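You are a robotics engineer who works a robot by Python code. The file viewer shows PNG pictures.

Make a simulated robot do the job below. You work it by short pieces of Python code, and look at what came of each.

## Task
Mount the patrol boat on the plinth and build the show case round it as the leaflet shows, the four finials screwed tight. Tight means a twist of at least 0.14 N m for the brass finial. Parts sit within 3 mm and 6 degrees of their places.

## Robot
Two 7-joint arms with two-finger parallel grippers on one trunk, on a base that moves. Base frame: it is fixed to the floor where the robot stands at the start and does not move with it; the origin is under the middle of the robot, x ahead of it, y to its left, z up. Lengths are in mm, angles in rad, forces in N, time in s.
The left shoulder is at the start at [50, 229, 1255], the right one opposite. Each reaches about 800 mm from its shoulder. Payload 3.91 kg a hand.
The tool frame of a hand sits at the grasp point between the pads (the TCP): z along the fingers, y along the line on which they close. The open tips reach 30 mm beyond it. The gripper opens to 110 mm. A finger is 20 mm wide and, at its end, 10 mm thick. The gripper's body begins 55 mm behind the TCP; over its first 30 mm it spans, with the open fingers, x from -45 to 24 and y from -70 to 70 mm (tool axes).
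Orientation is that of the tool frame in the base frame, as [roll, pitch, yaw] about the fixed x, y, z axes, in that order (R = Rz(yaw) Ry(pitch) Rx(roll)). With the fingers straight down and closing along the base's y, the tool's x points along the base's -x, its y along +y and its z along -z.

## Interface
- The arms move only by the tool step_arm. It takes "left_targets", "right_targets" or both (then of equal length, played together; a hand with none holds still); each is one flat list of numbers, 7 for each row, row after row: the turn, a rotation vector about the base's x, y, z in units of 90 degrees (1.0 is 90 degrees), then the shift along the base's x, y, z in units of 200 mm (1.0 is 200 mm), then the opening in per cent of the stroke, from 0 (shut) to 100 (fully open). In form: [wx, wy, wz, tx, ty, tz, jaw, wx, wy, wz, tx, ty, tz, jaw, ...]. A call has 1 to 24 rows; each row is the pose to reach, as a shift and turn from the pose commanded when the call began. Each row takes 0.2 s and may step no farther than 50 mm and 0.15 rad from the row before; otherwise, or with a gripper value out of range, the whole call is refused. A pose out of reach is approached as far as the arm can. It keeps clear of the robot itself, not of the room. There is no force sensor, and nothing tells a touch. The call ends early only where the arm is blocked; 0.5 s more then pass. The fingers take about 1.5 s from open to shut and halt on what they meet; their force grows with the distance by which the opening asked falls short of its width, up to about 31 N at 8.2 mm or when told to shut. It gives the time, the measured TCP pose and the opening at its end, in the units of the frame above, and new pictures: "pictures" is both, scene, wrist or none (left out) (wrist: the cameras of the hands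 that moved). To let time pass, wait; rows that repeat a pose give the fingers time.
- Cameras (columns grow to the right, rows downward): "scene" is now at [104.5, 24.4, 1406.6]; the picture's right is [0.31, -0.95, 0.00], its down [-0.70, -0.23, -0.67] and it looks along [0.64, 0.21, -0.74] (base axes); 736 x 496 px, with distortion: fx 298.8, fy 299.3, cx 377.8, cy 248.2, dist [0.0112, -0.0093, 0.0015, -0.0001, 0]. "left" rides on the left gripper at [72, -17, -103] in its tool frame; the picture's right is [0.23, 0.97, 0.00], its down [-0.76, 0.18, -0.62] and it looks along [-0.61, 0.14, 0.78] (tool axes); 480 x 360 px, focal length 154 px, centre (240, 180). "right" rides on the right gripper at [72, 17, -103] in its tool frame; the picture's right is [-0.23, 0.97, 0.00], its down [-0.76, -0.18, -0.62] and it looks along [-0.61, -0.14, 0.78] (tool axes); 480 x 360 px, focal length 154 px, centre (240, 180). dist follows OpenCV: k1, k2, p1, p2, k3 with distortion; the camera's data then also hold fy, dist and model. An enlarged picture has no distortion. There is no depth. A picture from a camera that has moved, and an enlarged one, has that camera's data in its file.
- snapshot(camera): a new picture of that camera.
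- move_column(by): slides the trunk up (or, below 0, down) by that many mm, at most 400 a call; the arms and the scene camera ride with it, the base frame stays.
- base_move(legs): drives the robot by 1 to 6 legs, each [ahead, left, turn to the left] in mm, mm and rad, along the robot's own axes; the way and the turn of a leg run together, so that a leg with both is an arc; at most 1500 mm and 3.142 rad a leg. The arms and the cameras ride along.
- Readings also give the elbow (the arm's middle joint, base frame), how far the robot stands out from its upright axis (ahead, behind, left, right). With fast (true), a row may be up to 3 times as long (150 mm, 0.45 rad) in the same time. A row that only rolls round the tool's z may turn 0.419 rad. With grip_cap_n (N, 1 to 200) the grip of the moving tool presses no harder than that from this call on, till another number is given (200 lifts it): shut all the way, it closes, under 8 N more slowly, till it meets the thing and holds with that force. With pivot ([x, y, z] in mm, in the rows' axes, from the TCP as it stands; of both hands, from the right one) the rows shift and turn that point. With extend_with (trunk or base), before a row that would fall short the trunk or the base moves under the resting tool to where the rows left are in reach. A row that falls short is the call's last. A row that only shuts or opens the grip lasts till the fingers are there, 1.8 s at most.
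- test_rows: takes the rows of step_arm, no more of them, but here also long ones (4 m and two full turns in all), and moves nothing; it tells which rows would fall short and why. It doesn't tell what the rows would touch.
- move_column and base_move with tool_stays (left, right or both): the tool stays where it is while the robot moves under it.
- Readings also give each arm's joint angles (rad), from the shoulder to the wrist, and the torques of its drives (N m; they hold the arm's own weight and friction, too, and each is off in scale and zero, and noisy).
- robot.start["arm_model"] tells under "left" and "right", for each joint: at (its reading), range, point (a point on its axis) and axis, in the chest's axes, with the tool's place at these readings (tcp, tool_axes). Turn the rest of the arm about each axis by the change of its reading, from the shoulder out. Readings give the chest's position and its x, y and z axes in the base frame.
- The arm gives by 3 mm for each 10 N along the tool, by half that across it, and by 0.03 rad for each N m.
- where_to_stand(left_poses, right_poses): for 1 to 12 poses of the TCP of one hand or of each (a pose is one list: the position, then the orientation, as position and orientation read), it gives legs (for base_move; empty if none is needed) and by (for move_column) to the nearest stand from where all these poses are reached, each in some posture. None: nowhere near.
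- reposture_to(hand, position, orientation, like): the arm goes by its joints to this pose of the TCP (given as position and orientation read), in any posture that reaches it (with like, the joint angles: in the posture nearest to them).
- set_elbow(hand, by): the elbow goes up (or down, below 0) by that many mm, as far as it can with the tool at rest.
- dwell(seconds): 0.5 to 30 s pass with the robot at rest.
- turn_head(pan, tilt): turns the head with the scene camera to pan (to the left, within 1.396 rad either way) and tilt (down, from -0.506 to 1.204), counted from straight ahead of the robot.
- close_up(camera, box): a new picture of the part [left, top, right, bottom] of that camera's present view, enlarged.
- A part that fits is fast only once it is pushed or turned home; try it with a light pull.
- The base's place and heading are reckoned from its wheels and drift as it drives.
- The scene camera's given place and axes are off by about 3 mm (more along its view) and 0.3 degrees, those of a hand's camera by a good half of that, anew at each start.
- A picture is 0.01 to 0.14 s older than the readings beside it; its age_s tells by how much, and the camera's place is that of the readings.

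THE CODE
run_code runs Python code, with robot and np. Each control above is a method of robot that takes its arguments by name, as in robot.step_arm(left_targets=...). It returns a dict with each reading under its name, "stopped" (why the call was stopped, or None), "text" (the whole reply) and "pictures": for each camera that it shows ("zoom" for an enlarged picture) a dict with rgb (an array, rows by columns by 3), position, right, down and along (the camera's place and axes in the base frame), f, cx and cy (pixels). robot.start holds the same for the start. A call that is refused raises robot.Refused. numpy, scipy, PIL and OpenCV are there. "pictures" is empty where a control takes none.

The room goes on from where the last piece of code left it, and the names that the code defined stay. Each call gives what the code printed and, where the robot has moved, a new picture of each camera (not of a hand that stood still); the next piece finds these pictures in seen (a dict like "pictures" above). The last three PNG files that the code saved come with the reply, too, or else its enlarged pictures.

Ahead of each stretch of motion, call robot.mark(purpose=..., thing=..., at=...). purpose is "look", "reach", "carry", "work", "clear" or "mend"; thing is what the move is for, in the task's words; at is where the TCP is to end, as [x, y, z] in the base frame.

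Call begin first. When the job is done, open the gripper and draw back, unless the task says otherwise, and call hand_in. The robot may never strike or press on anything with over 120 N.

Request:
begin()

```text
The code runs in /workdir/runs/start0.
time_s: 0.0
left_position: [522.1, 288.6, 1021.3]
left_orientation: [-3.141, 0.0, 3.142]
left_width: 110.0
left_joint angles: [1.316, 0.84, -1.328, 1.478, 1.398, -1.606, 0.616]
left_joint torques: [13.14, 1.82, 5.99, 1.45, -0.01, -0.04, -0.15]
left_elbow: [265.9, 447.8, 1205.2]
right_position: [520.6, -145.6, 983.9]
right_orientation: [-3.141, 0.001, 3.141]
right_width: 109.9
right_joint angles: [0.822, 0.246, -0.597, 1.442, 0.651, -2.009, 0.599]
right_joint torques: [16.03, 1.31, 3.32, 4.79, -0.2, -0.02, -0.21]
right_elbow: [286.3, -292.1, 1061.0]
trunk travel left (down, up): [-475.0, 28.0]
robot x, y, heading: [-0.1, 0.1, 0.001]
stands out: [569.0, 295.0, 514.0, 363.0]
chest position: [-0.8, 0.8, 1256.1]
chest axes: [[1.0, 0.0, 0.0], [0.0, 1.0, 0.0], [0.0, 0.0, 1.0]]
head pan, tilt: [0.314, 0.834]
at 0 s; pictures: scene, right, left
```

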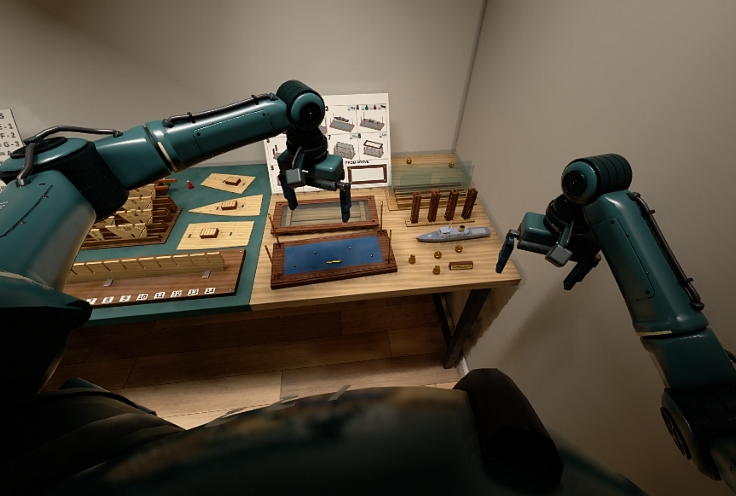

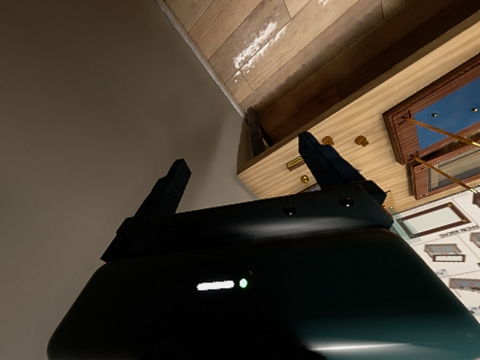

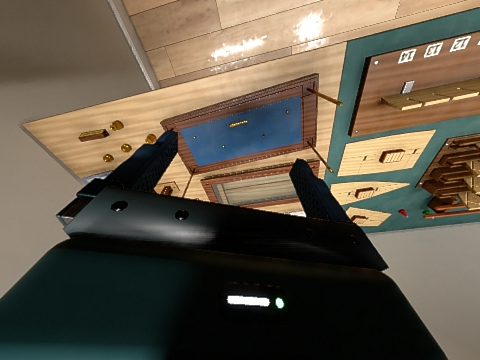

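```python
print(robot.start.keys())
import json
print({k:v for k,v in robot.start.items() if k not in ('pictures','text')})
from PIL import Image
def save(p,name):
    Image.fromarray(p['rgb']).save(name)
z=robot.close_up(camera='scene',box=[255,80,405,200]); save(z['pictures']['zoom'],'a.png'); print({k:v for k,v in z['pictures']['zoom'].items() if k!='rgb'}, z['pictures']['zoom']['rgb'].shape)
z=robot.close_up(camera='scene',box=[380,145,520,285]); save(z['pictures']['zoom'],'b.png')
z=robot.close_up(camera='scene',box=[255,180,405,300]); save(z['pictures']['zoom'],'c.png')
```

```text
dict_keys(['stopped', 'text', 'time_s', 'left_position', 'left_orientation', 'left_width', 'left_joint angles', 'left_joint torques', 'left_elbow', 'right_position', 'right_orientation', 'right_width', 'right_joint angles', 'right_joint torques', 'right_elbow', 'trunk travel left (down, up)', 'robot x, y, heading', 'stands out', 'chest position', 'chest axes', 'head pan, tilt', 'pictures', 'arm_model'])
{'stopped': None, 'time_s': 0.0, 'left_position': [522.1, 288.6, 1021.3], 'left_orientation': [-3.141, 0.0, 3.142], 'left_width': 110.0, 'left_joint angles': [1.316, 0.84, -1.328, 1.478, 1.398, -1.606, 0.616], 'left_joint torques': [13.14, 1.82, 5.99, 1.45, -0.01, -0.04, -0.15], 'left_elbow': [265.9, 447.8, 1205.2], 'right_position': [520.6, -145.6, 983.9], 'right_orientation': [-3.141, 0.001, 3.141], 'right_width': 109.9, 'right_joint angles': [0.822, 0.246, -0.597, 1.442, 0.651, -2.009, 0.599], 'right_joint torques': [16.03, 1.31, 3.32, 4.79, -0.2, -0.02, -0.21], 'right_elbow': [286.3, -292.1, 1061.0], 'trunk travel left (down, up)': [-475.0, 28.0], 'robot x, y, heading': [-0.1, 0.1, 0.001], 'stands out': [569.0, 295.0, 514.0, 363.0], 'chest position': [-0.8, 0.8, 1256.1], 'chest axes':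 [[1.0, 0.0, 0.0], [0.0, 1.0, 0.0], [0.0, 0.0, 1.0]], 'head pan, tilt': [0.314, 0.834], 'arm_model': {'left': {'at': [1.31528, 0.83881, -1.32802, 1.47829, 1.39749, -1.60518, 0.6161], 'range': [[-1.15192, 2.96706], [-0.40143, 2.56563], [-2.56563, 2.56563], [0.03491, 2.51327], [-2.86234, 2.86234], [-2.00713, 2.00713], [-3.00197, 3.00197]], 'point': [[50.0, 164.6, 0.0], [50.0, 229.0, 0.0], [110.1, 298.2, -15.7], [265.6, 446.6, -51.4], [355.4, 407.2, -51.5], [521.9, 289.5, -44.5], [521.9, 289.4, -99.5]], 'axis': [[0.0, -1.0, 0.0], [0.2527, 0.0, 0.9675], [-0.6466, -0.7439, 0.1689], [-0.0723, -0.1606, -0.9844], [-0.8159, 0.5772, -0.0343], [-0.5776, -0.8163, 0.0005], [0.0004, 0.0003, 1.0]], 'slides': [False, False, False, False, False, False, False], 'tcp': [521.8, 289.4, -234.5], 'tool_axes': [[-1.0, -0.0004, 0.0004], [-0.0004, 1.0, -0.0003], [-0.0004, -0.0003, -1.0]]}, 'right': {'at': [0.82205, 0.24539, -0.5976, 1.44217, 0.65101, -2.00818, 0.59812], 'range': [[-1.15192, 2.96706], [-0.40143, 2.56563], [-2.56563, 2.56563], [0.03491, 2.51327], [-2.86234, 2.86234], [-2.00713, 2.00713], [-3.00197, 3.00197]], 'point': [[50.0, -164.6, 0.0], [50.0, -229.0, 0.0], [116.1, -251.6, -61.4], [283.6, -293.4, -194.4], [367.8, -250.6, -168.2], [520.5, -146.6, -81.7], [520.5, -146.6, -136.7]], 'axis': [[0.0, -1.0, 0.0], [-0.6807, 0.0, -0.7326], [0.7106, -0.2429, -0.6603], [0.2358, -0.802, 0.5489], [0.7486, 0.5101, 0.4237], [0.5631, -0.8264, 0.0], [0.0, 0.0, -1.0]], 'slides': [False, False, False, False, False, False, False], 'tcp': [520.5, -146.6, -271.7], 'tool_axes': [[-1.0, 0.0001, 0.0], [0.0001, 1.0, 0.0], [0.0, 0.0, -1.0]]}}}
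{'position': array([ 104.5,   24.4, 1406.6]), 'right': array([ 0.3086, -0.9512,  0.    ]), 'down': array([-0.7042, -0.2285, -0.6723]), 'along': array([ 0.6394,  0.2075, -0.7403]), 'f': 1245.7, 'cx': 566.8, 'cy': 699.7, 'age_s': 0.019} (499, 736, 3)
at 0 s; pictures: a.png, b.png, c.png
```

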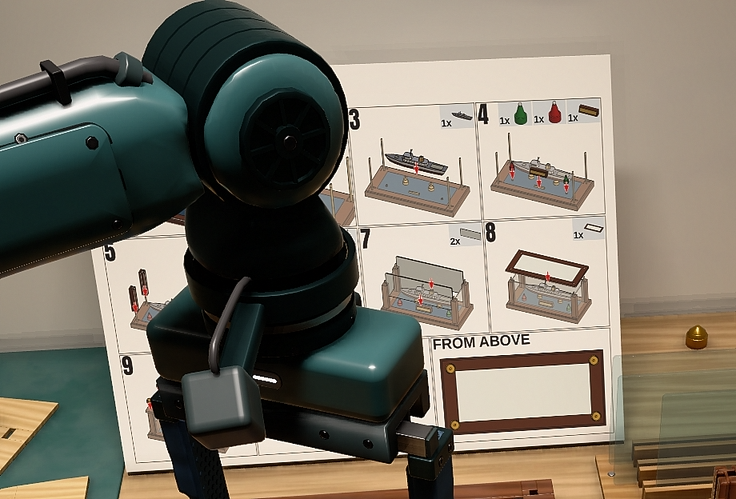

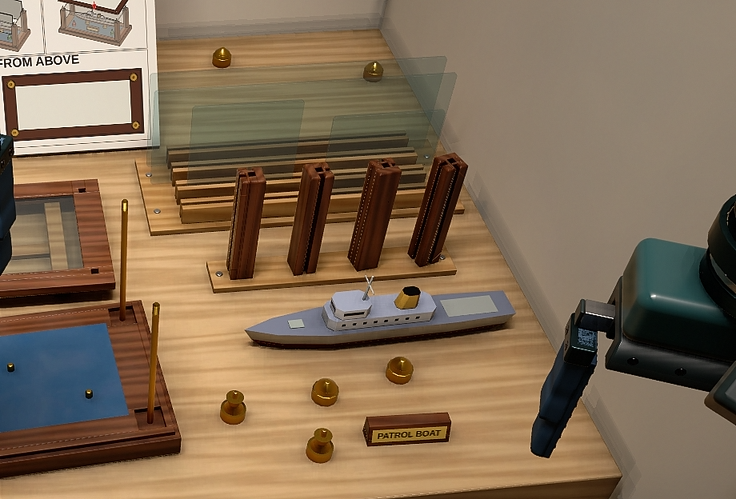

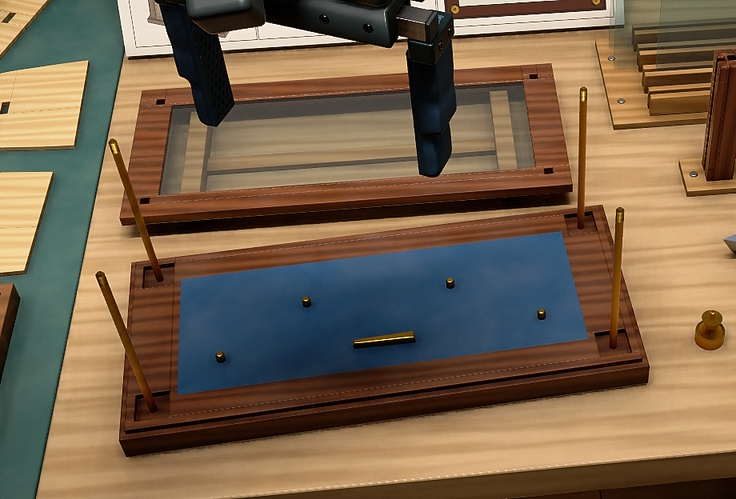

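```python
def zoom(cam,box,name=None):
    z=robot.close_up(camera=cam,box=box)['pictures']['zoom']
    if name: save(z,name)
    return z
zoom('scene',[120,150,280,270],'a.png')
zoom('scene',[320,95,395,145],'b.png')
zoom('scene',[320,135,395,190],'c.png')
```

```text
at 0 s; pictures: a.png, b.png, c.png
```

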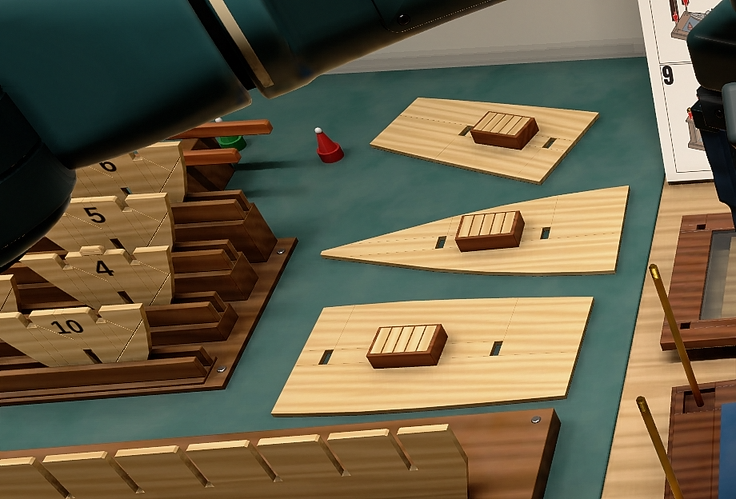

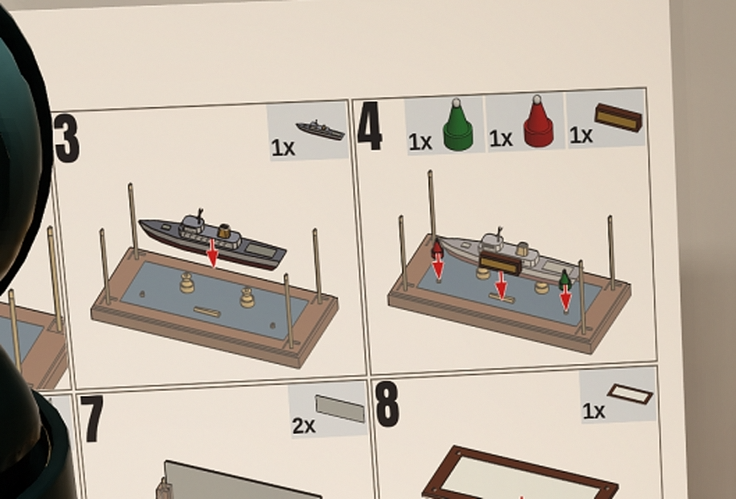

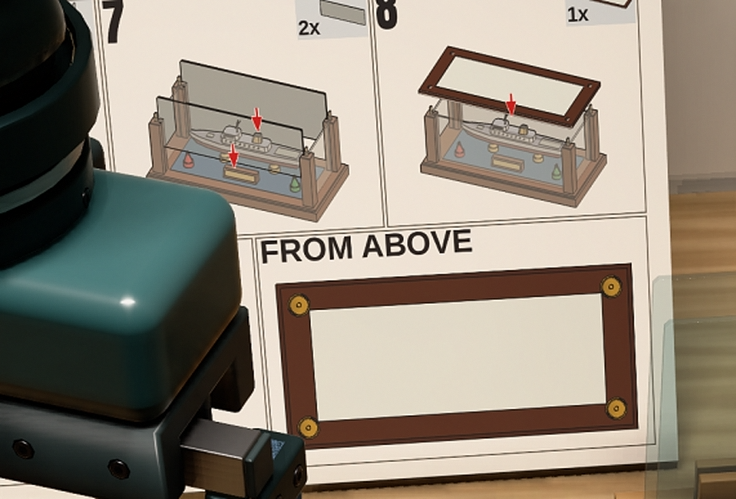

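```python
import cv2
from scipy.spatial.transform import Rotation as Rot
from scipy.optimize import least_squares
np.set_printoptions(precision=2,suppress=True,linewidth=160)
print({k:v for k,v in robot.start['pictures']['scene'].items() if k!='rgb'})
print({k:v for k,v in robot.start['pictures']['left'].items() if k!='rgb'})
def ray(p,u,v):
    fx=p['f']; fy=p.get('fy',fx)
    if p.get('dist') is not None:
        K=np.array([[fx,0,p['cx']],[0,fy,p['cy']],[0,0,1.]])
        x,y=cv2.undistortPoints(np.array([[[u,v]]],float),K,np.array(p['dist'],float))[0,0]
    else:
        x=(u-p['cx'])/fx; y=(v-p['cy'])/fy
    d=np.array(p['along'])+x*np.array(p['right'])+y*np.array(p['down'])
    return np.array(p['position'],float), d/np.linalg.norm(d)
def hit(p,u,v,z):
    o,d=ray(p,u,v); return o+d*(z-o[2])/d[2]
def proj(p,P):
    P=np.atleast_2d(np.array(P,float))-np.array(p['position'])
    c=np.stack([P@np.array(p['right']),P@np.array(p['down']),P@np.array(p['along'])],1)
    fx=p['f']; fy=p.get('fy',fx)
    if p.get('dist') is not None:
        K=np.array([[fx,0,p['cx']],[0,fy,p['cy']],[0,0,1.]])
        r=cv2.projectPoints(c,np.zeros(3),np.zeros(3),K,np.array(p['dist'],float))[0][:,0]
    else:
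        r=np.stack([p['cx']+fx*c[:,0]/c[:,2],p['cy']+fy*c[:,1]/c[:,2]],1)
    return r if len(r)>1 else r[0]
def tri(obs):
    A=np.zeros((3,3));b=np.zeros(3);R=[]
    for p,u,v in obs:
        o,d=ray(p,u,v);M=np.eye(3)-np.outer(d,d);A+=M;b+=M@o;R.append((o,M))
    X=np.linalg.solve(A,b)
    return X,[round(float(np.linalg.norm(M@(X-o))),2) for o,M in R]
zl=zoom('left',[150,60,350,210],'a.png')
zs=zoom('scene',[262,205,402,300],'b.png')
zl2=zoom('left',[60,100,180,190],'c.png')
print(zl['rgb'].shape,zs['rgb'].shape)
```

```text
{'position': array([ 104.5,   24.4, 1406.6]), 'right': array([ 0.31, -0.95,  0.  ]), 'down': array([-0.7 , -0.23, -0.67]), 'along': array([ 0.64,  0.21, -0.74]), 'f': 298.8, 'cx': 377.8, 'cy': 248.2, 'fy': 299.3, 'dist': array([ 0.01, -0.01,  0.  , -0.  ,  0.  ]), 'model': 'radial', 'age_s': 0.019}
{'position': array([ 450.7,  272.3, 1124. ]), 'right': array([-0.23,  0.97, -0.  ]), 'down': array([0.76, 0.18, 0.62]), 'along': array([ 0.61,  0.14, -0.78]), 'f': 153.5, 'cx': 240.0, 'cy': 180.0, 'age_s': 0.021}
(360, 480, 3) (499, 736, 3)
at 0 s; pictures: a.png, b.png, c.png
```

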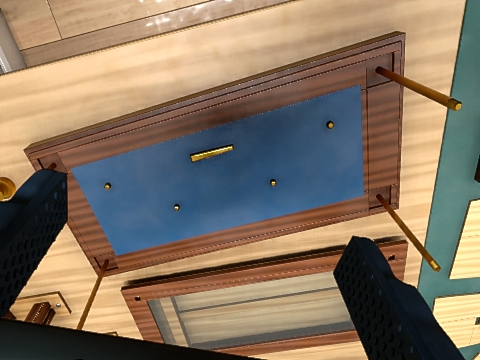

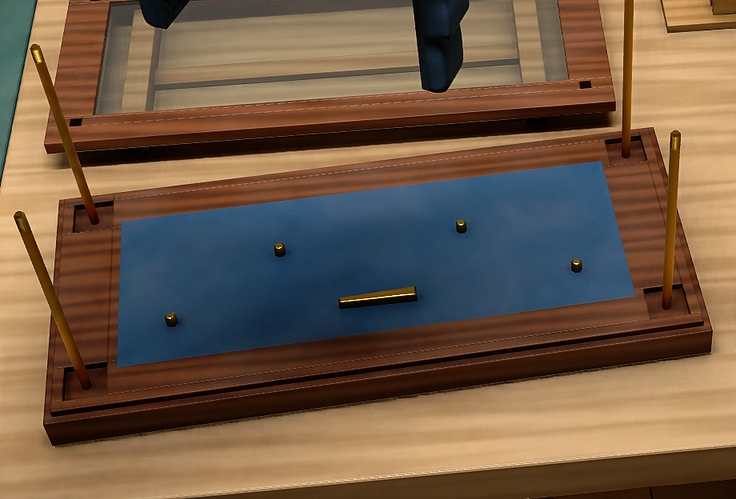

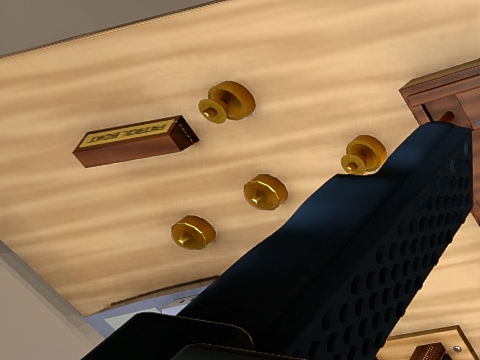

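```python
for n,(a,b) in dict(pinL=((171,317),(330,125)),pinML=((280,247),(273,183)),pinMR=((461,224),(176,208)),pinR=((576,263),(108,186)),rodNLtop=((19,214),(459,106)),rodFLtop=((35,47),(437,268)),rodNLb=((87,386),(379,70)),rodFLb=((95,222),(380,197)),blueNL=((117,366),(360,86)),blueFL=((121,222),(362,197)),blueFR=((601,161),(117,256)),cornNL=((44,415),(404,33))).items():
    print(n,*tri([(zs,*a),(zl,*b)]))
```

```text
pinL [513.73 389.22 786.15] [0.97, 0.97]
pinML [574.9 358.2 785.2] [1.13, 1.13]
pinMR [619.34 272.36 787.58] [2.23, 2.23]
pinR [611.39 205.27 788.31] [1.88, 1.88]
rodNLtop [466.81 412.05 904.05] [0.37, 0.37]
rodFLtop [567.24 466.85 901.54] [0.24, 0.24]
rodNLb [467.   412.89 777.78] [0.39, 0.39]
rodFLb [569.99 471.49 771.38] [0.46, 0.46]
blueNL [480.7  402.48 781.1 ] [0.95, 0.95]
blueFL [572.99 454.44 773.52] [1.4, 1.4]
blueFR [692.71 218.04 782.96] [2.74, 2.74]
cornNL [439.88 416.3  787.62] [1.44, 1.44]
at 0 s; pictures: none, as the robot has not moved
```

```python
S0=robot.start['pictures']['scene']; L0=robot.start['pictures']['left']; R0=robot.start['pictures']['right']
zb=zoom('scene',[380,145,520,285]); za=zoom('scene',[120,150,280,270])
for n,(a,b) in dict(pedA=((233,395),(351,163)),pedB=((321,433),(208,111)),fin1=((325,382),(260,197)),fin2=((399,360),(186,238)),plateTL=((366,417),(181,151))).items():
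    print(n,*tri([(zb,*a),(zl2,*b)]))
ZT=755
for n,(p,u,v) in dict(red=(za,331,157),green=(za,231,143),fin3=(zb,222,63),fin4=(zb,373,76),bow=(zb,250,340),stern=(zb,512,322),post1=(zb,241,275),post4=(zb,422,262),rackL=(zb,150,234),rackR=(zb,465,212),rackFL=(zb,136,163),tabNR=(zb,620,475),tabFR=(zb,380,30),leafR=(zb,158,146)).items():
    print(n,hit(p,u,v,ZT))
for n,(u,v) in dict(tabNL=(252,304),tabNR=(521,278),tabfar=(455,151),wallfloor=(462,372),lidFL=(277,199),lidFR=(374,195),lidNL=(272,229),lidNR=(378,222)).items(): print(n,hit(S0,u,v,ZT))
print(hit(S0,462,368,0),hit(S0,445,367,0))
```

```text
pedA [643.63  99.28 788.48] [2.37, 2.37]
pedB [628.27  28.09 788.9 ] [3.29, 3.29]
fin1 [687.25  35.17 777.96] [1.5, 1.5]
fin2 [728.32 -16.96 779.26] [1.93, 1.93]
plateTL [663.19  -1.57 778.59] [3.28, 3.28]
red [740.27 937.67 755.  ]
green [ 729.9  1035.58  755.  ]
fin3 [1142.1   230.51  755.  ]
fin4 [1167.93   66.54  755.  ]
bow [733.96 104.74 755.  ]
stern [ 824.3  -104.41  755.  ]
post1 [810.3  130.54 755.  ]
post4 [877.83 -21.59 755.  ]
rackL [838.83 224.04 755.  ]
rackR [961.89 -51.88 755.  ]
rackFL [938.23 268.17 755.  ]
tabNR [ 682.13 -193.14  755.  ]
tabFR [1266.39   73.32  755.  ]
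leafR [972.19 255.18 755.  ]
tabNL [390.03 449.58 755.  ]
tabNR [ 683.75 -193.6   755.  ]
tabfar [1287.8    69.47  755.  ]
wallfloor [383.82 -74.1  755.  ]
lidFL [778.29 609.66 755.  ]
lidFR [903.01 297.56 755.  ]
lidNL [642.46 546.53 755.  ]
lidNR [775.07 241.34 755.  ]
[ 725.84 -185.93    0.  ] [ 705.87 -110.01    0.  ]
at 0 s; pictures: 011_zoom.png, 012_zoom.png
```

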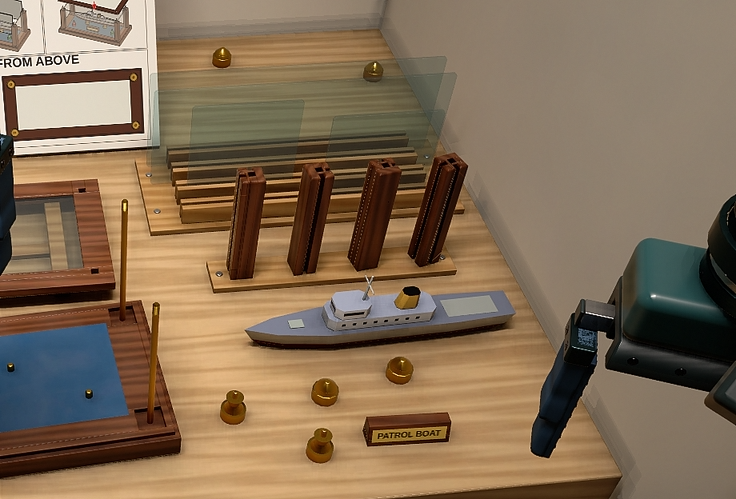

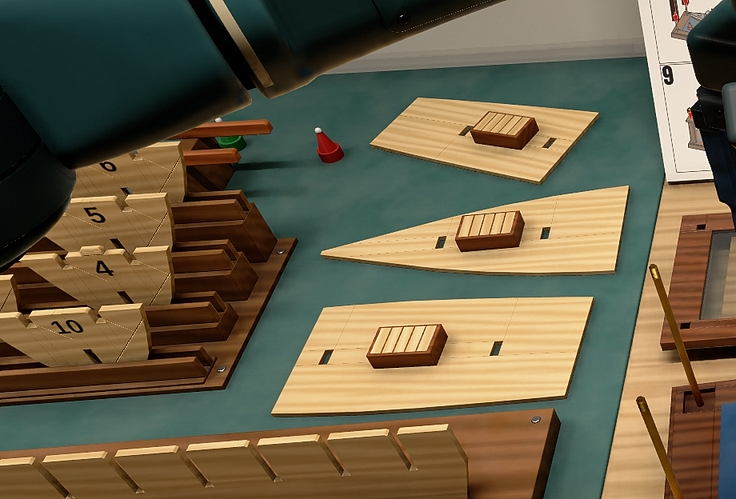

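```python
import time
z1=zoom('scene',[360,260,600,430]); 
im=np.clip((z1['rgb']/255.)**0.5*255,0,255).astype(np.uint8); Image.fromarray(im).save('a.png')
z2=zoom('right',[140,0,400,195]); im=np.clip((z2['rgb']/255.)**0.6*255,0,255).astype(np.uint8); Image.fromarray(im).save('b.png')
im=np.clip((S0['rgb']/255.)**0.5*255,0,255).astype(np.uint8); Image.fromarray(im).resize((1472,992),Image.LANCZOS).save('c.png')
```

```text
at 0 s; pictures: a.png, b.png, c.png
```

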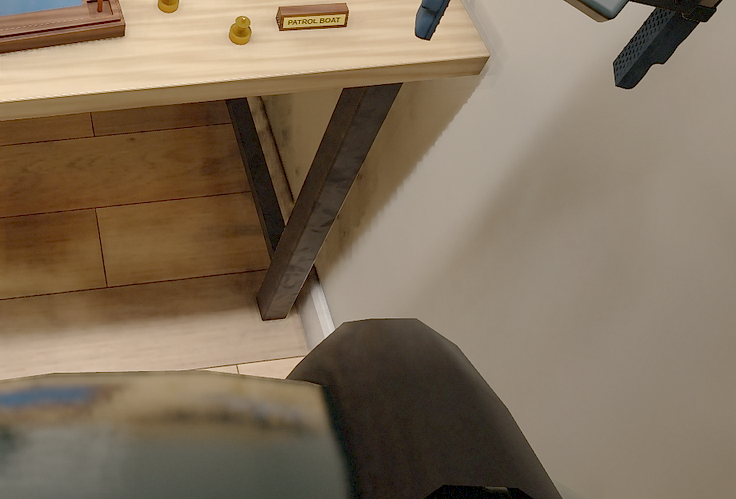

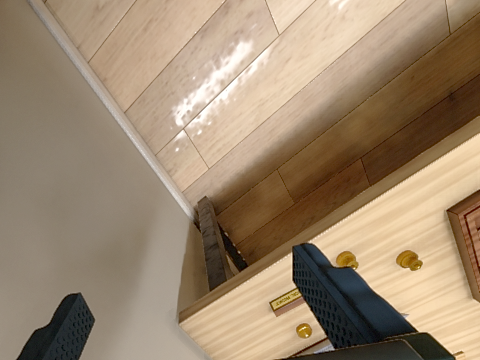

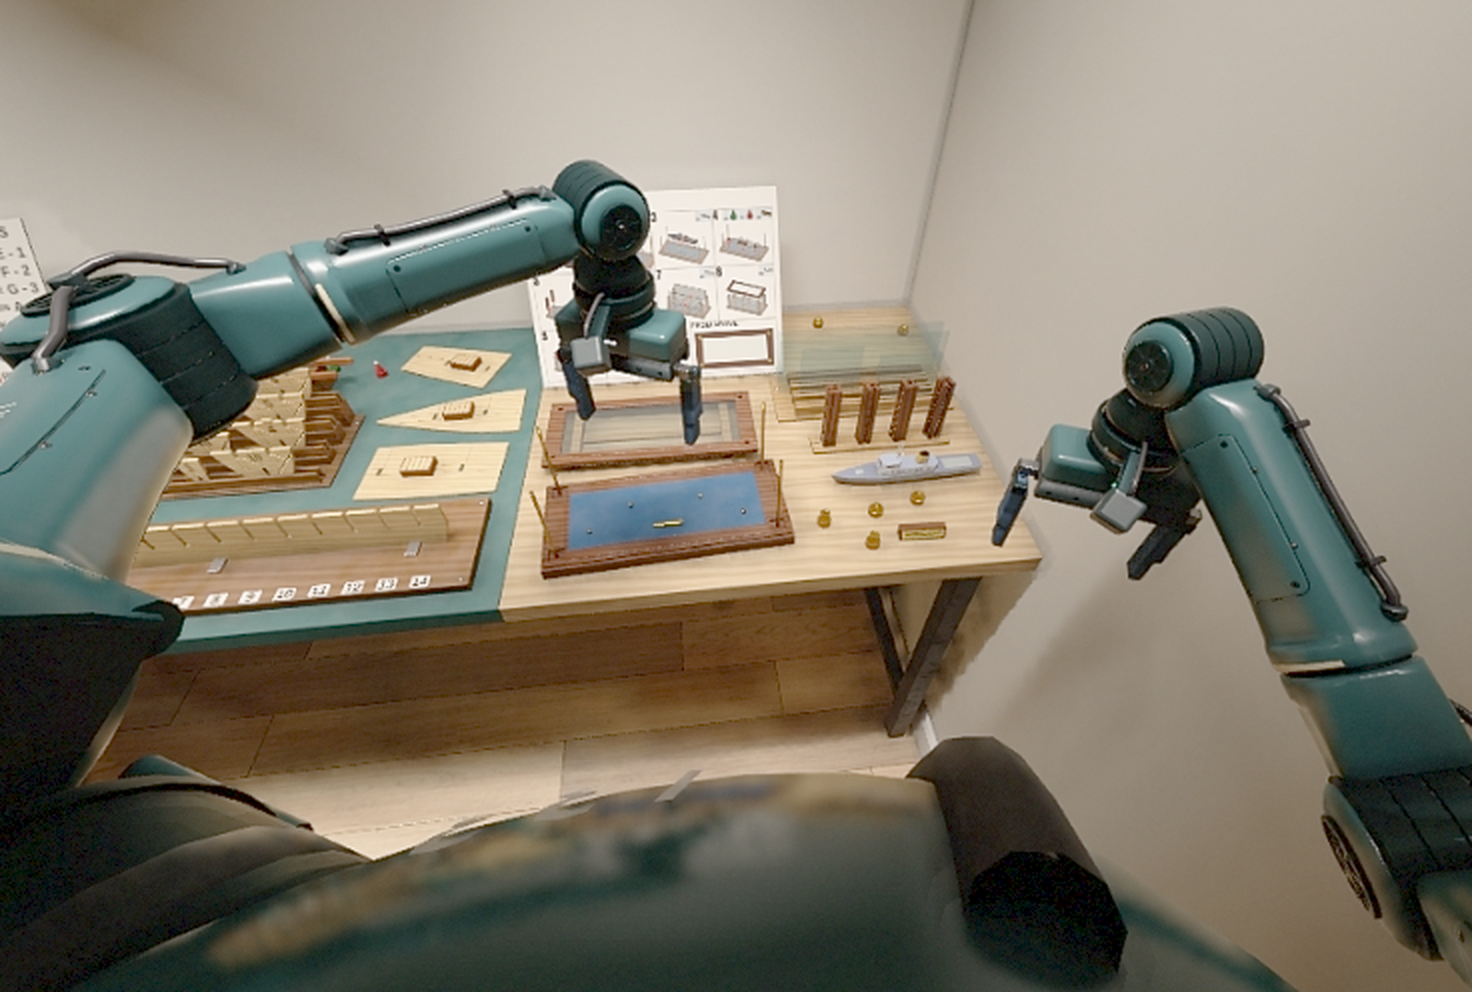

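```python
print('wall',hit(z2,62,10,0),hit(z2,196,211,0))
print('table corner',tri([(z1,489,56),(z2,179,313),(L0,22,123)]))
print('leg',hit(z1,263,320,0),hit(z1,285,319,0),hit(z2,205,197,0))
zc=zoom('scene',[240,280,300,325],'a.png'); zd=zoom('left',[320,20,380,65],'b.png'); ze=zoom('left',[5,100,65,145],'c.png')
```

```text
wall [ 184.29 -393.73    0.  ] [ 746.05 -158.63    0.  ]
table corner (array([ 673.74, -190.69,  761.84]), [0.75, 7.65, 7.05])
leg [ 697.14 -108.4     0.  ] [ 709.42 -141.18    0.  ] [ 706.98 -117.84    0.  ]
at 0 s; pictures: a.png, b.png, c.png
```

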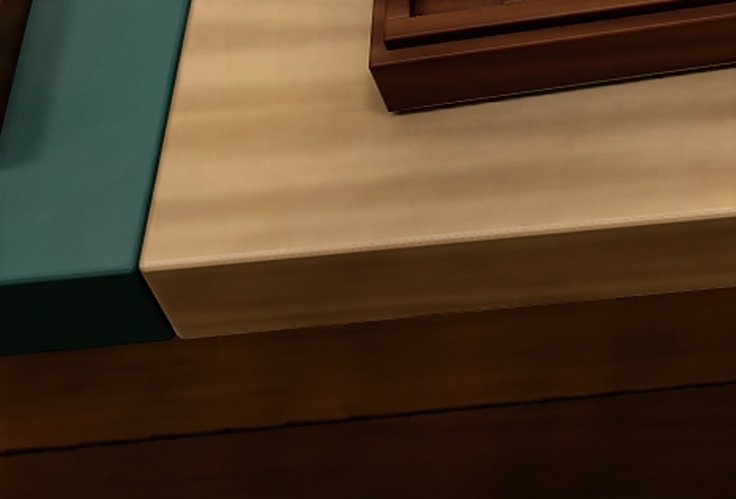

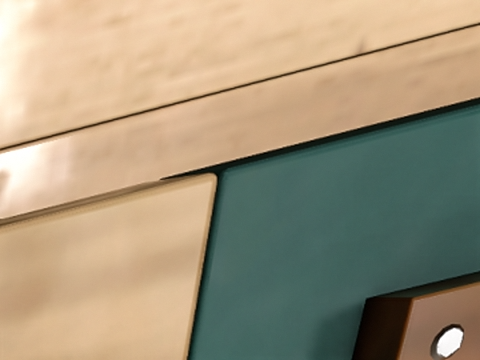

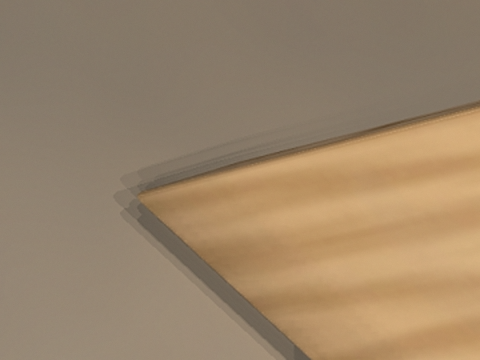

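```python
A,_=tri([(zc,140,269),(zd,218,172)]);print(A,_)
B,_=tri([(z1,489,56),(ze,136,196)]);print(B,_)
d=A-B; print(np.degrees(np.arctan2(d[1],d[0]))-90)
print(tri([(zc,180,338),(zc,140,269)]) if 0 else '')
o,dd=ray(zc,180,338); t=((A[:2]-o[:2])@dd[:2])/(dd[:2]@dd[:2]); print('under',o+t*dd)
print(robot.where_to_stand(right_poses=[[1142,230,800,-np.pi,0,np.pi+0.41]]))
print(robot.where_to_stand(right_poses=[[1168,66,800,-np.pi,0,np.pi+0.41]]))
print(robot.where_to_stand(left_poses=[[740,938,800,-np.pi,0,np.pi+0.41]]))
```

```text
[385.41 451.79 759.39] [0.48, 0.48]
[ 681.01 -193.26  761.48] [4.67, 4.67]
24.620178115706736

under [385.   452.06 730.24]
{'stopped': None, 'text': 'legs: None\nby: None', 'legs': None, 'by': None, 'pictures': {}}
{'stopped': None, 'text': 'legs: None\nby: None', 'legs': None, 'by': None, 'pictures': {}}
{'stopped': None, 'text': 'legs: [[75.0, 675.0, 0.0], [0.0, 0.0, -1.047]]\nby: -200.0', 'legs': [[75.0, 675.0, 0.0], [0.0, 0.0, -1.047]], 'by': -200.0, 'pictures': {}}
at 0 s; pictures: scene
```

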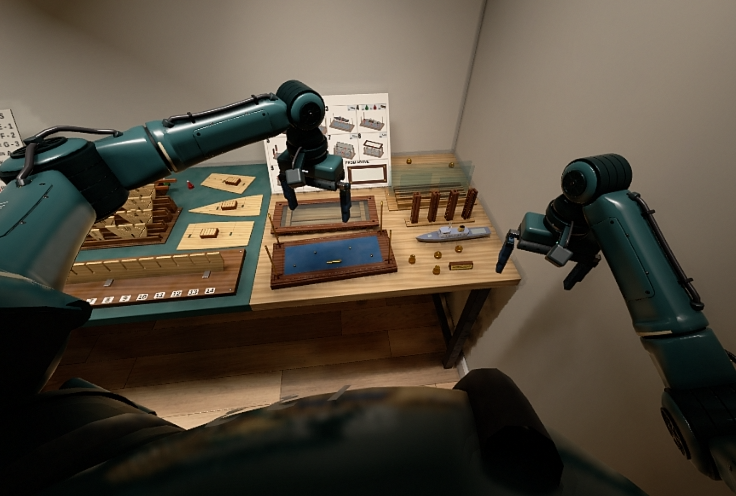

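```python
TH=np.radians(24.6)
def Rz(a): return Rot.from_euler('z',a).as_matrix()
def T2B(u,v,z=0): return Rz(TH)@np.array([u,v,z],float)
def B2T(P): return Rz(-TH)@np.array(P,float)
RD=np.diag([-1.,1,-1])   # fingers down, tool x along -x
def ori(yaw,tilt=0,roll=0):
    # yaw: heading of hand (camera on the near side at yaw=heading); tilt>0: fingers point forward
    return Rz(yaw)@Rot.from_euler('y',-tilt).as_matrix()@Rot.from_euler('x',roll).as_matrix()@RD
def rpy(R): return Rot.from_matrix(R).as_euler('xyz')
def pose(P,R): return [float(x) for x in list(P)+list(rpy(R))]
def stand_of(r):
    if r['legs'] is None: return None
    x=np.array(robot.start['robot x, y, heading'] if 'cur' not in globals() else cur['robot x, y, heading'],float)
    for a,l,t in r['legs']:
        x[:2]+=Rz(x[2])[:2,:2]@np.array([a,l]); x[2]+=t
    q=B2T([x[0],x[1],0]); return (round(q[0]),round(q[1]),round(np.degrees(x[2]-TH)),r['by'])
for u in (800,850,900,950,1000,1050):
    r=robot.where_to_stand(left_poses=[pose(T2B(u,330,800),ori(TH))],right_poses=[pose(T2B(u,-130,800),ori(TH))]); print(u,stand_of(r))
for n,(p,u,v) in dict(red=(za,331,157),green=(za,231,143),fin3=(zb,222,63),fin4=(zb,373,76)).items():
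    P=hit(p,u,v,762); P[2]=795; print(n,B2T(P))
    for t in (0,15,30,45,60):
        r=robot.where_to_stand(**{('left_poses' if n in('red','green') else 'right_poses'):[pose(P,ori(TH,np.radians(t)))]}); print('  ',t,stand_of(r))
```

```text
800 (335, 12, -10, -200.0)
850 (366, 80, -10, -200.0)
900 (397, 148, 5, -200.0)
950 (397, 148, 5, -200.0)
1000 (397, 148, 5, -300.0)
1050 None
red [1053.12  538.33  795.  ]
   0 (323, 347, -55, -200.0)
   15 (323, 347, -55, -200.0)
   30 (323, 347, -25, -300.0)
   45 (329, 180, -25, -300.0)
   60 (329, 180, -25, -200.0)
green [1084.11  630.66  795.  ]
   0 (380, 651, -85, -400.0)
   15 (349, 583, -55, -400.0)
   30 (354, 415, -25, -300.0)
   45 (323, 347, -40, -200.0)
   60 (323, 347, -25, -200.0)
fin3 [1123.34 -263.22  795.  ]
   0 None
   15 (335, 12, 35, -300.0)
   30 (335, 12, 35, -300.0)
   45 (335, 12, 35, -300.0)
   60 (403, -19, 5, -300.0)
fin4 [1079.05 -421.34  795.  ]
   0 None
   15 None
   30 (403, -19, 5, -300.0)
   45 (403, -19, 5, -300.0)
   60 (372, -87, 5, -300.0)
at 0 s; pictures: scene
```

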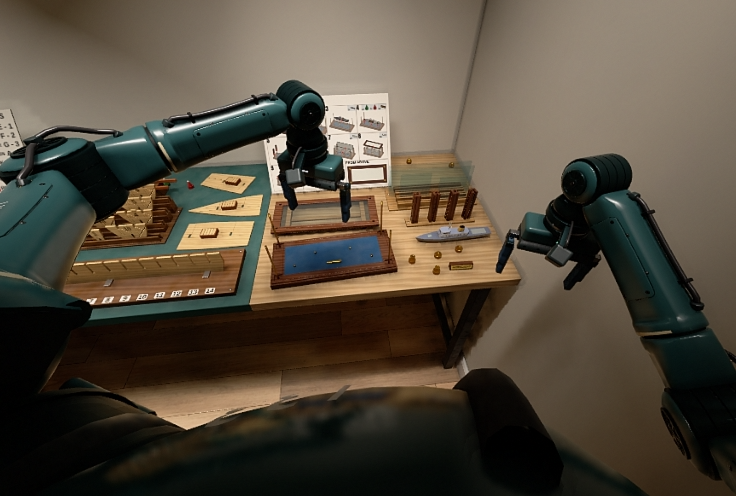

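```python
cur=dict(robot.start)
def leg_to(u,v,hd):
    x=np.array(cur['robot x, y, heading'],float); P=T2B(u,v)
    d=Rz(-x[2])[:2,:2]@(P[:2]-x[:2]); t=TH+hd-x[2]
    if abs(t)>1e-4:
        V=np.array([[np.sin(t),-(1-np.cos(t))],[1-np.cos(t),np.sin(t)]])/t; d=np.linalg.solve(V,d)
    return [float(d[0]),float(d[1]),float(t)]
def upd(r,show=True):
    global cur
    cur={**cur,**r}
    if show:
        print('t',r.get('time_s'),'stopped',r.get('stopped'))
        for h in('left','right'):
            print(h,'T',B2T(cur[h+'_position']),'rpy',cur[h+'_orientation'],'w',cur[h+'_width'],'q',cur[h+'_joint angles'],'elbT',B2T(cur[h+'_elbow']))
        x=cur['robot x, y, heading']; print('base T',B2T([x[0],x[1],0])[:2],round(np.degrees(x[2]-TH),2),'chest z',cur['chest position'][2])
    return r
lg=leg_to(270,90,0); print(lg)
robot.mark(purpose='reach',thing='stand at the plinth, for the pedestals',at=[float(x) for x in T2B(790,-56,984)])
r=upd(robot.base_move(legs=[lg])); print(r['text'])
```

```text
[246.66005063927713, 146.32706254325356, 0.4283509959906051]
t 2.3 stopped None
left T [ 792.58  381.82 1020.5 ] rpy [3.14, -0.001, -2.711] w 110.0 q [1.316, 0.84, -1.328, 1.478, 1.398, -1.606, 0.616] elbT [ 536.89  541.12 1204.4 ]
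right T [792.22 -53.54 983.9 ] rpy [3.141, -0.001, -2.711] w 109.9 q [0.822, 0.246, -0.597, 1.442, 0.651, -2.009, 0.599] elbT [ 555.26 -203.08 1061.7 ]
base T [273.61  90.52] 0.04 chest z 1254.5
time_s: 2.3
left_position: [561.7, 677.1, 1020.5]
left_orientation: [3.14, -0.001, -2.711]
left_width: 110.0
left_joint angles: [1.316, 0.84, -1.328, 1.478, 1.398, -1.606, 0.616]
left_joint torques: [13.37, 1.75, 6.09, 1.47, -0.01, -0.03, -0.17]
left_elbow: [262.9, 715.5, 1204.4]
right_position: [742.6, 281.1, 983.9]
right_orientation: [3.141, -0.001, -2.711]
right_width: 109.9
right_joint angles: [0.822, 0.246, -0.597, 1.442, 0.651, -2.009, 0.599]
right_joint torques: [15.84, 1.34, 3.33, 4.8, -0.23, -0.04, -0.21]
right_elbow: [589.4, 46.5, 1061.7]
trunk travel left (down, up): [-475.0, 28.0]
robot x, y, heading: [211.1, 196.2, 0.43]
stands out: [570.0, 295.0, 514.0, 363.0]
chest position: [209.0, 196.6, 1254.5]
chest axes: [[0.9085, 0.4179, -0.0003], [-0.4179, 0.9085, -0.0002], [0.0002, 0.0003, 1.0]]
head pan, tilt: [0.314, 0.834]
at 2 s; pictures: scene, right, left
```

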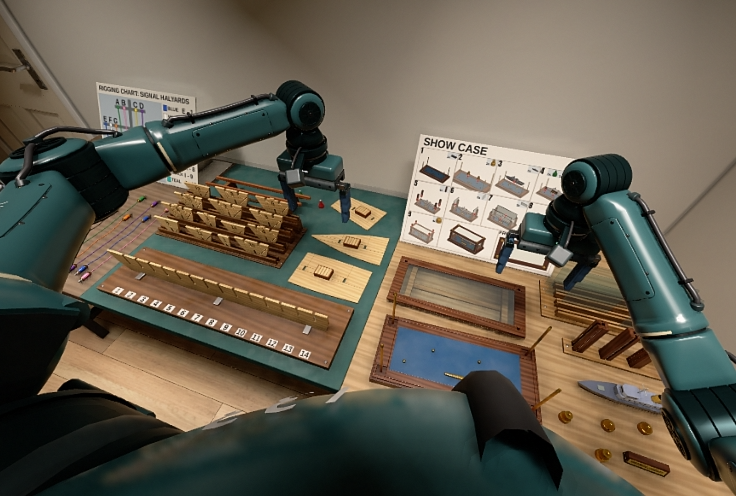

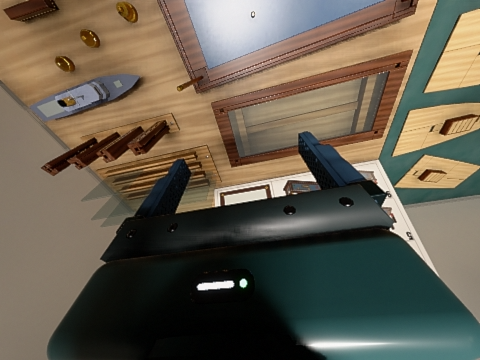

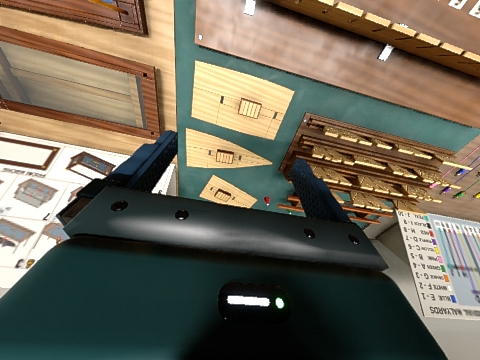

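```python
zoom('scene',[410,135,530,205],'a.png')
zoom('scene',[402,180,502,255],'b.png')
zoom('scene',[480,140,580,235],'c.png')
```

```text
at 2 s; pictures: a.png, b.png, c.png
```

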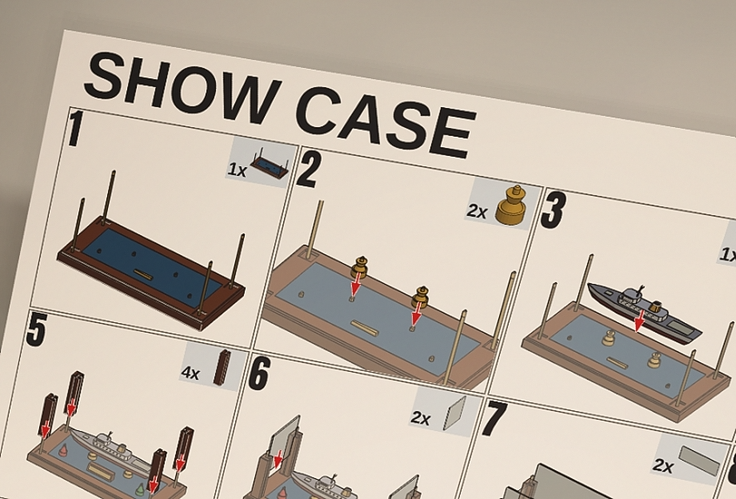

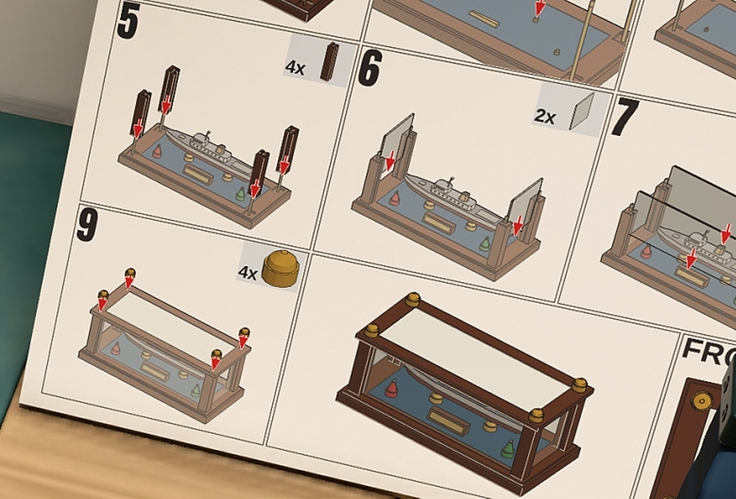

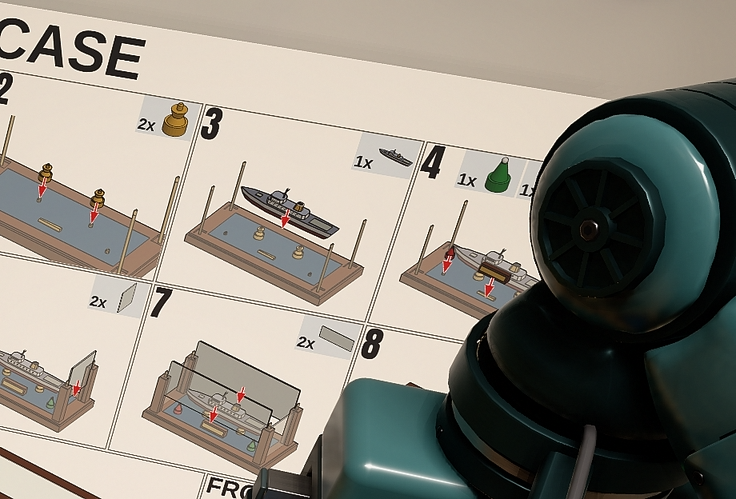

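```python
zoom('scene',[550,370,680,490],'a.png')
zoom('scene',[535,270,665,375],'b.png')
zoom('right',[25,100,205,235],'c.png')
```

```text
at 2 s; pictures: a.png, b.png, c.png
```

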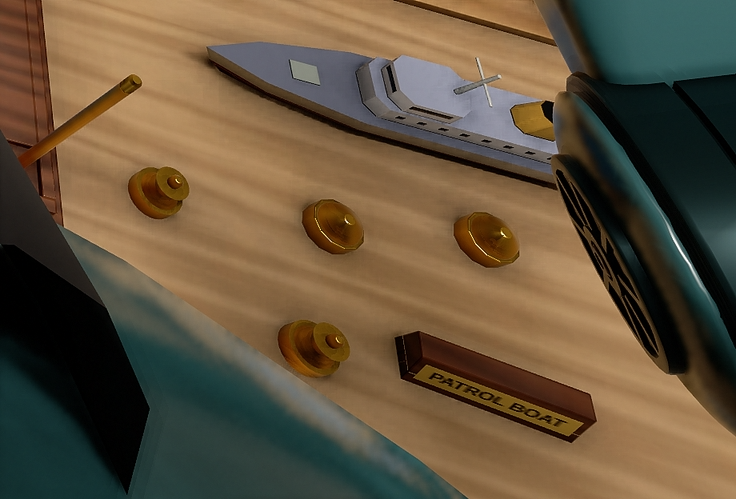

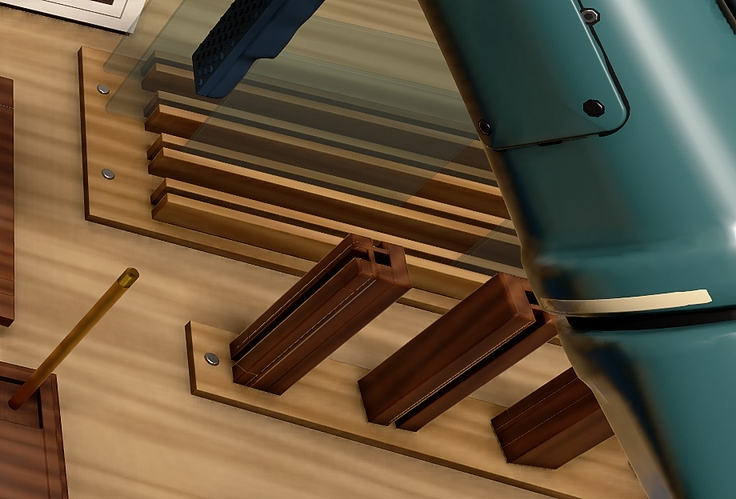

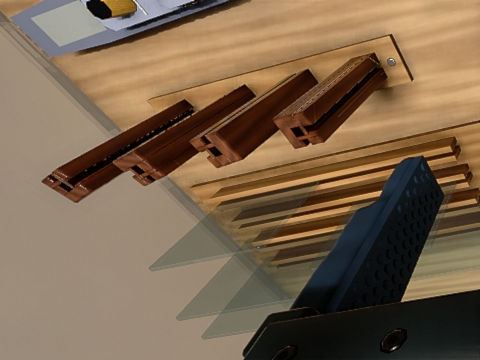

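```python
zoom('scene',[360,250,560,400],'a.png')
zoom('right',[0,0,160,120],'b.png')
zoom('scene',[215,165,345,235],'c.png')
```

```text
at 2 s; pictures: a.png, b.png, c.png
```

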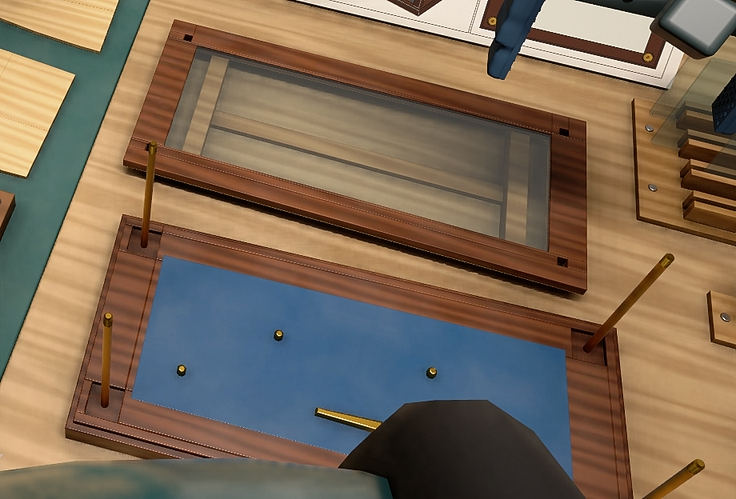

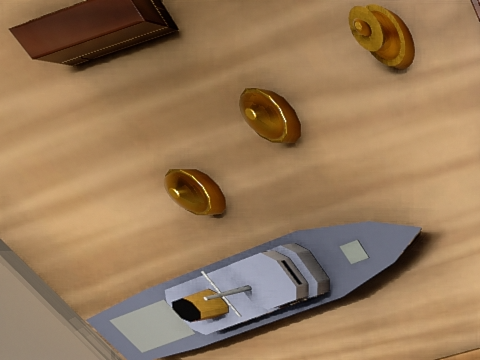

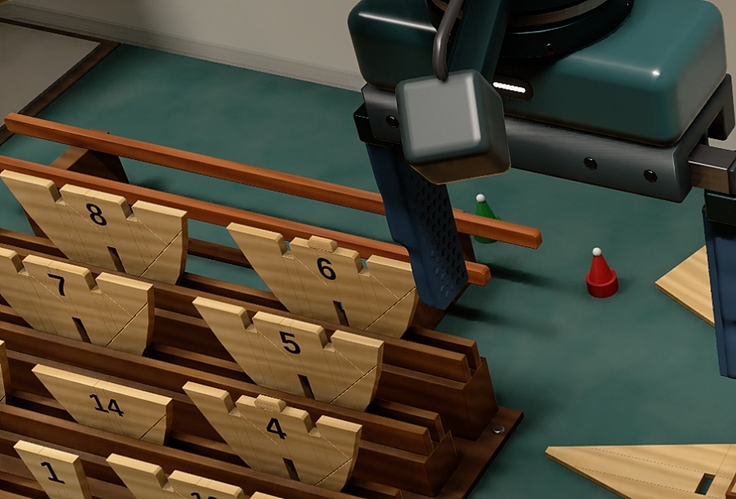

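```python
from PIL import ImageDraw
V={}
def grid(img,scale=1,step=50,gamma=0.8,marks=None,lines=None):
    im=Image.fromarray(np.clip((img/255.)**gamma*255,0,255).astype(np.uint8))
    if scale!=1: im=im.resize((int(im.width*scale),int(im.height*scale)),Image.BICUBIC)
    d=ImageDraw.Draw(im)
    if step:
        for x in range(0,img.shape[1],step):
            d.line([((x+.5)*scale,0),((x+.5)*scale,6)],fill=(255,255,0)); d.text(((x+.5)*scale+2,6),str(x),fill=(255,255,0))
        for y in range(0,img.shape[0],step):
            d.line([(0,(y+.5)*scale),(6,(y+.5)*scale)],fill=(255,255,0)); d.text((8,(y+.5)*scale-5),str(y),fill=(255,255,0))
    for l in (lines or []):
        d.line([((x+.5)*scale-.5,(y+.5)*scale-.5) for x,y in l],fill=(0,255,0))
    for m in (marks if marks is not None else []):
        x,y=(m[0]+.5)*scale-.5,(m[1]+.5)*scale-.5; d.line([(x-3,y),(x+3,y)],fill=(255,0,255)); d.line([(x,y-3),(x,y+3)],fill=(255,0,255))
    return im
def zv(name,cam,box,out=None,scale=1,gamma=0.8):
    p=zoom(cam,box); p['cam']=cam; p['stand']=STAND; p['shot']=(cam,cur['time_s']); V[name]=p
    if out: grid(p['rgb'],scale,gamma=gamma).save(out)
    return p
STAND=1
p=zv('s1a','scene',[360,285,465,390],'a.png');print(p['f'])
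p=zv('s1b','scene',[460,300,570,420],'b.png');print(p['f'])
p=zv('r1a','right',[150,0,330,110],'c.png',1.5);print(p['f'])
```

```text
1430.6
1251.9
409.4
at 2 s; pictures: a.png, b.png, c.png
```

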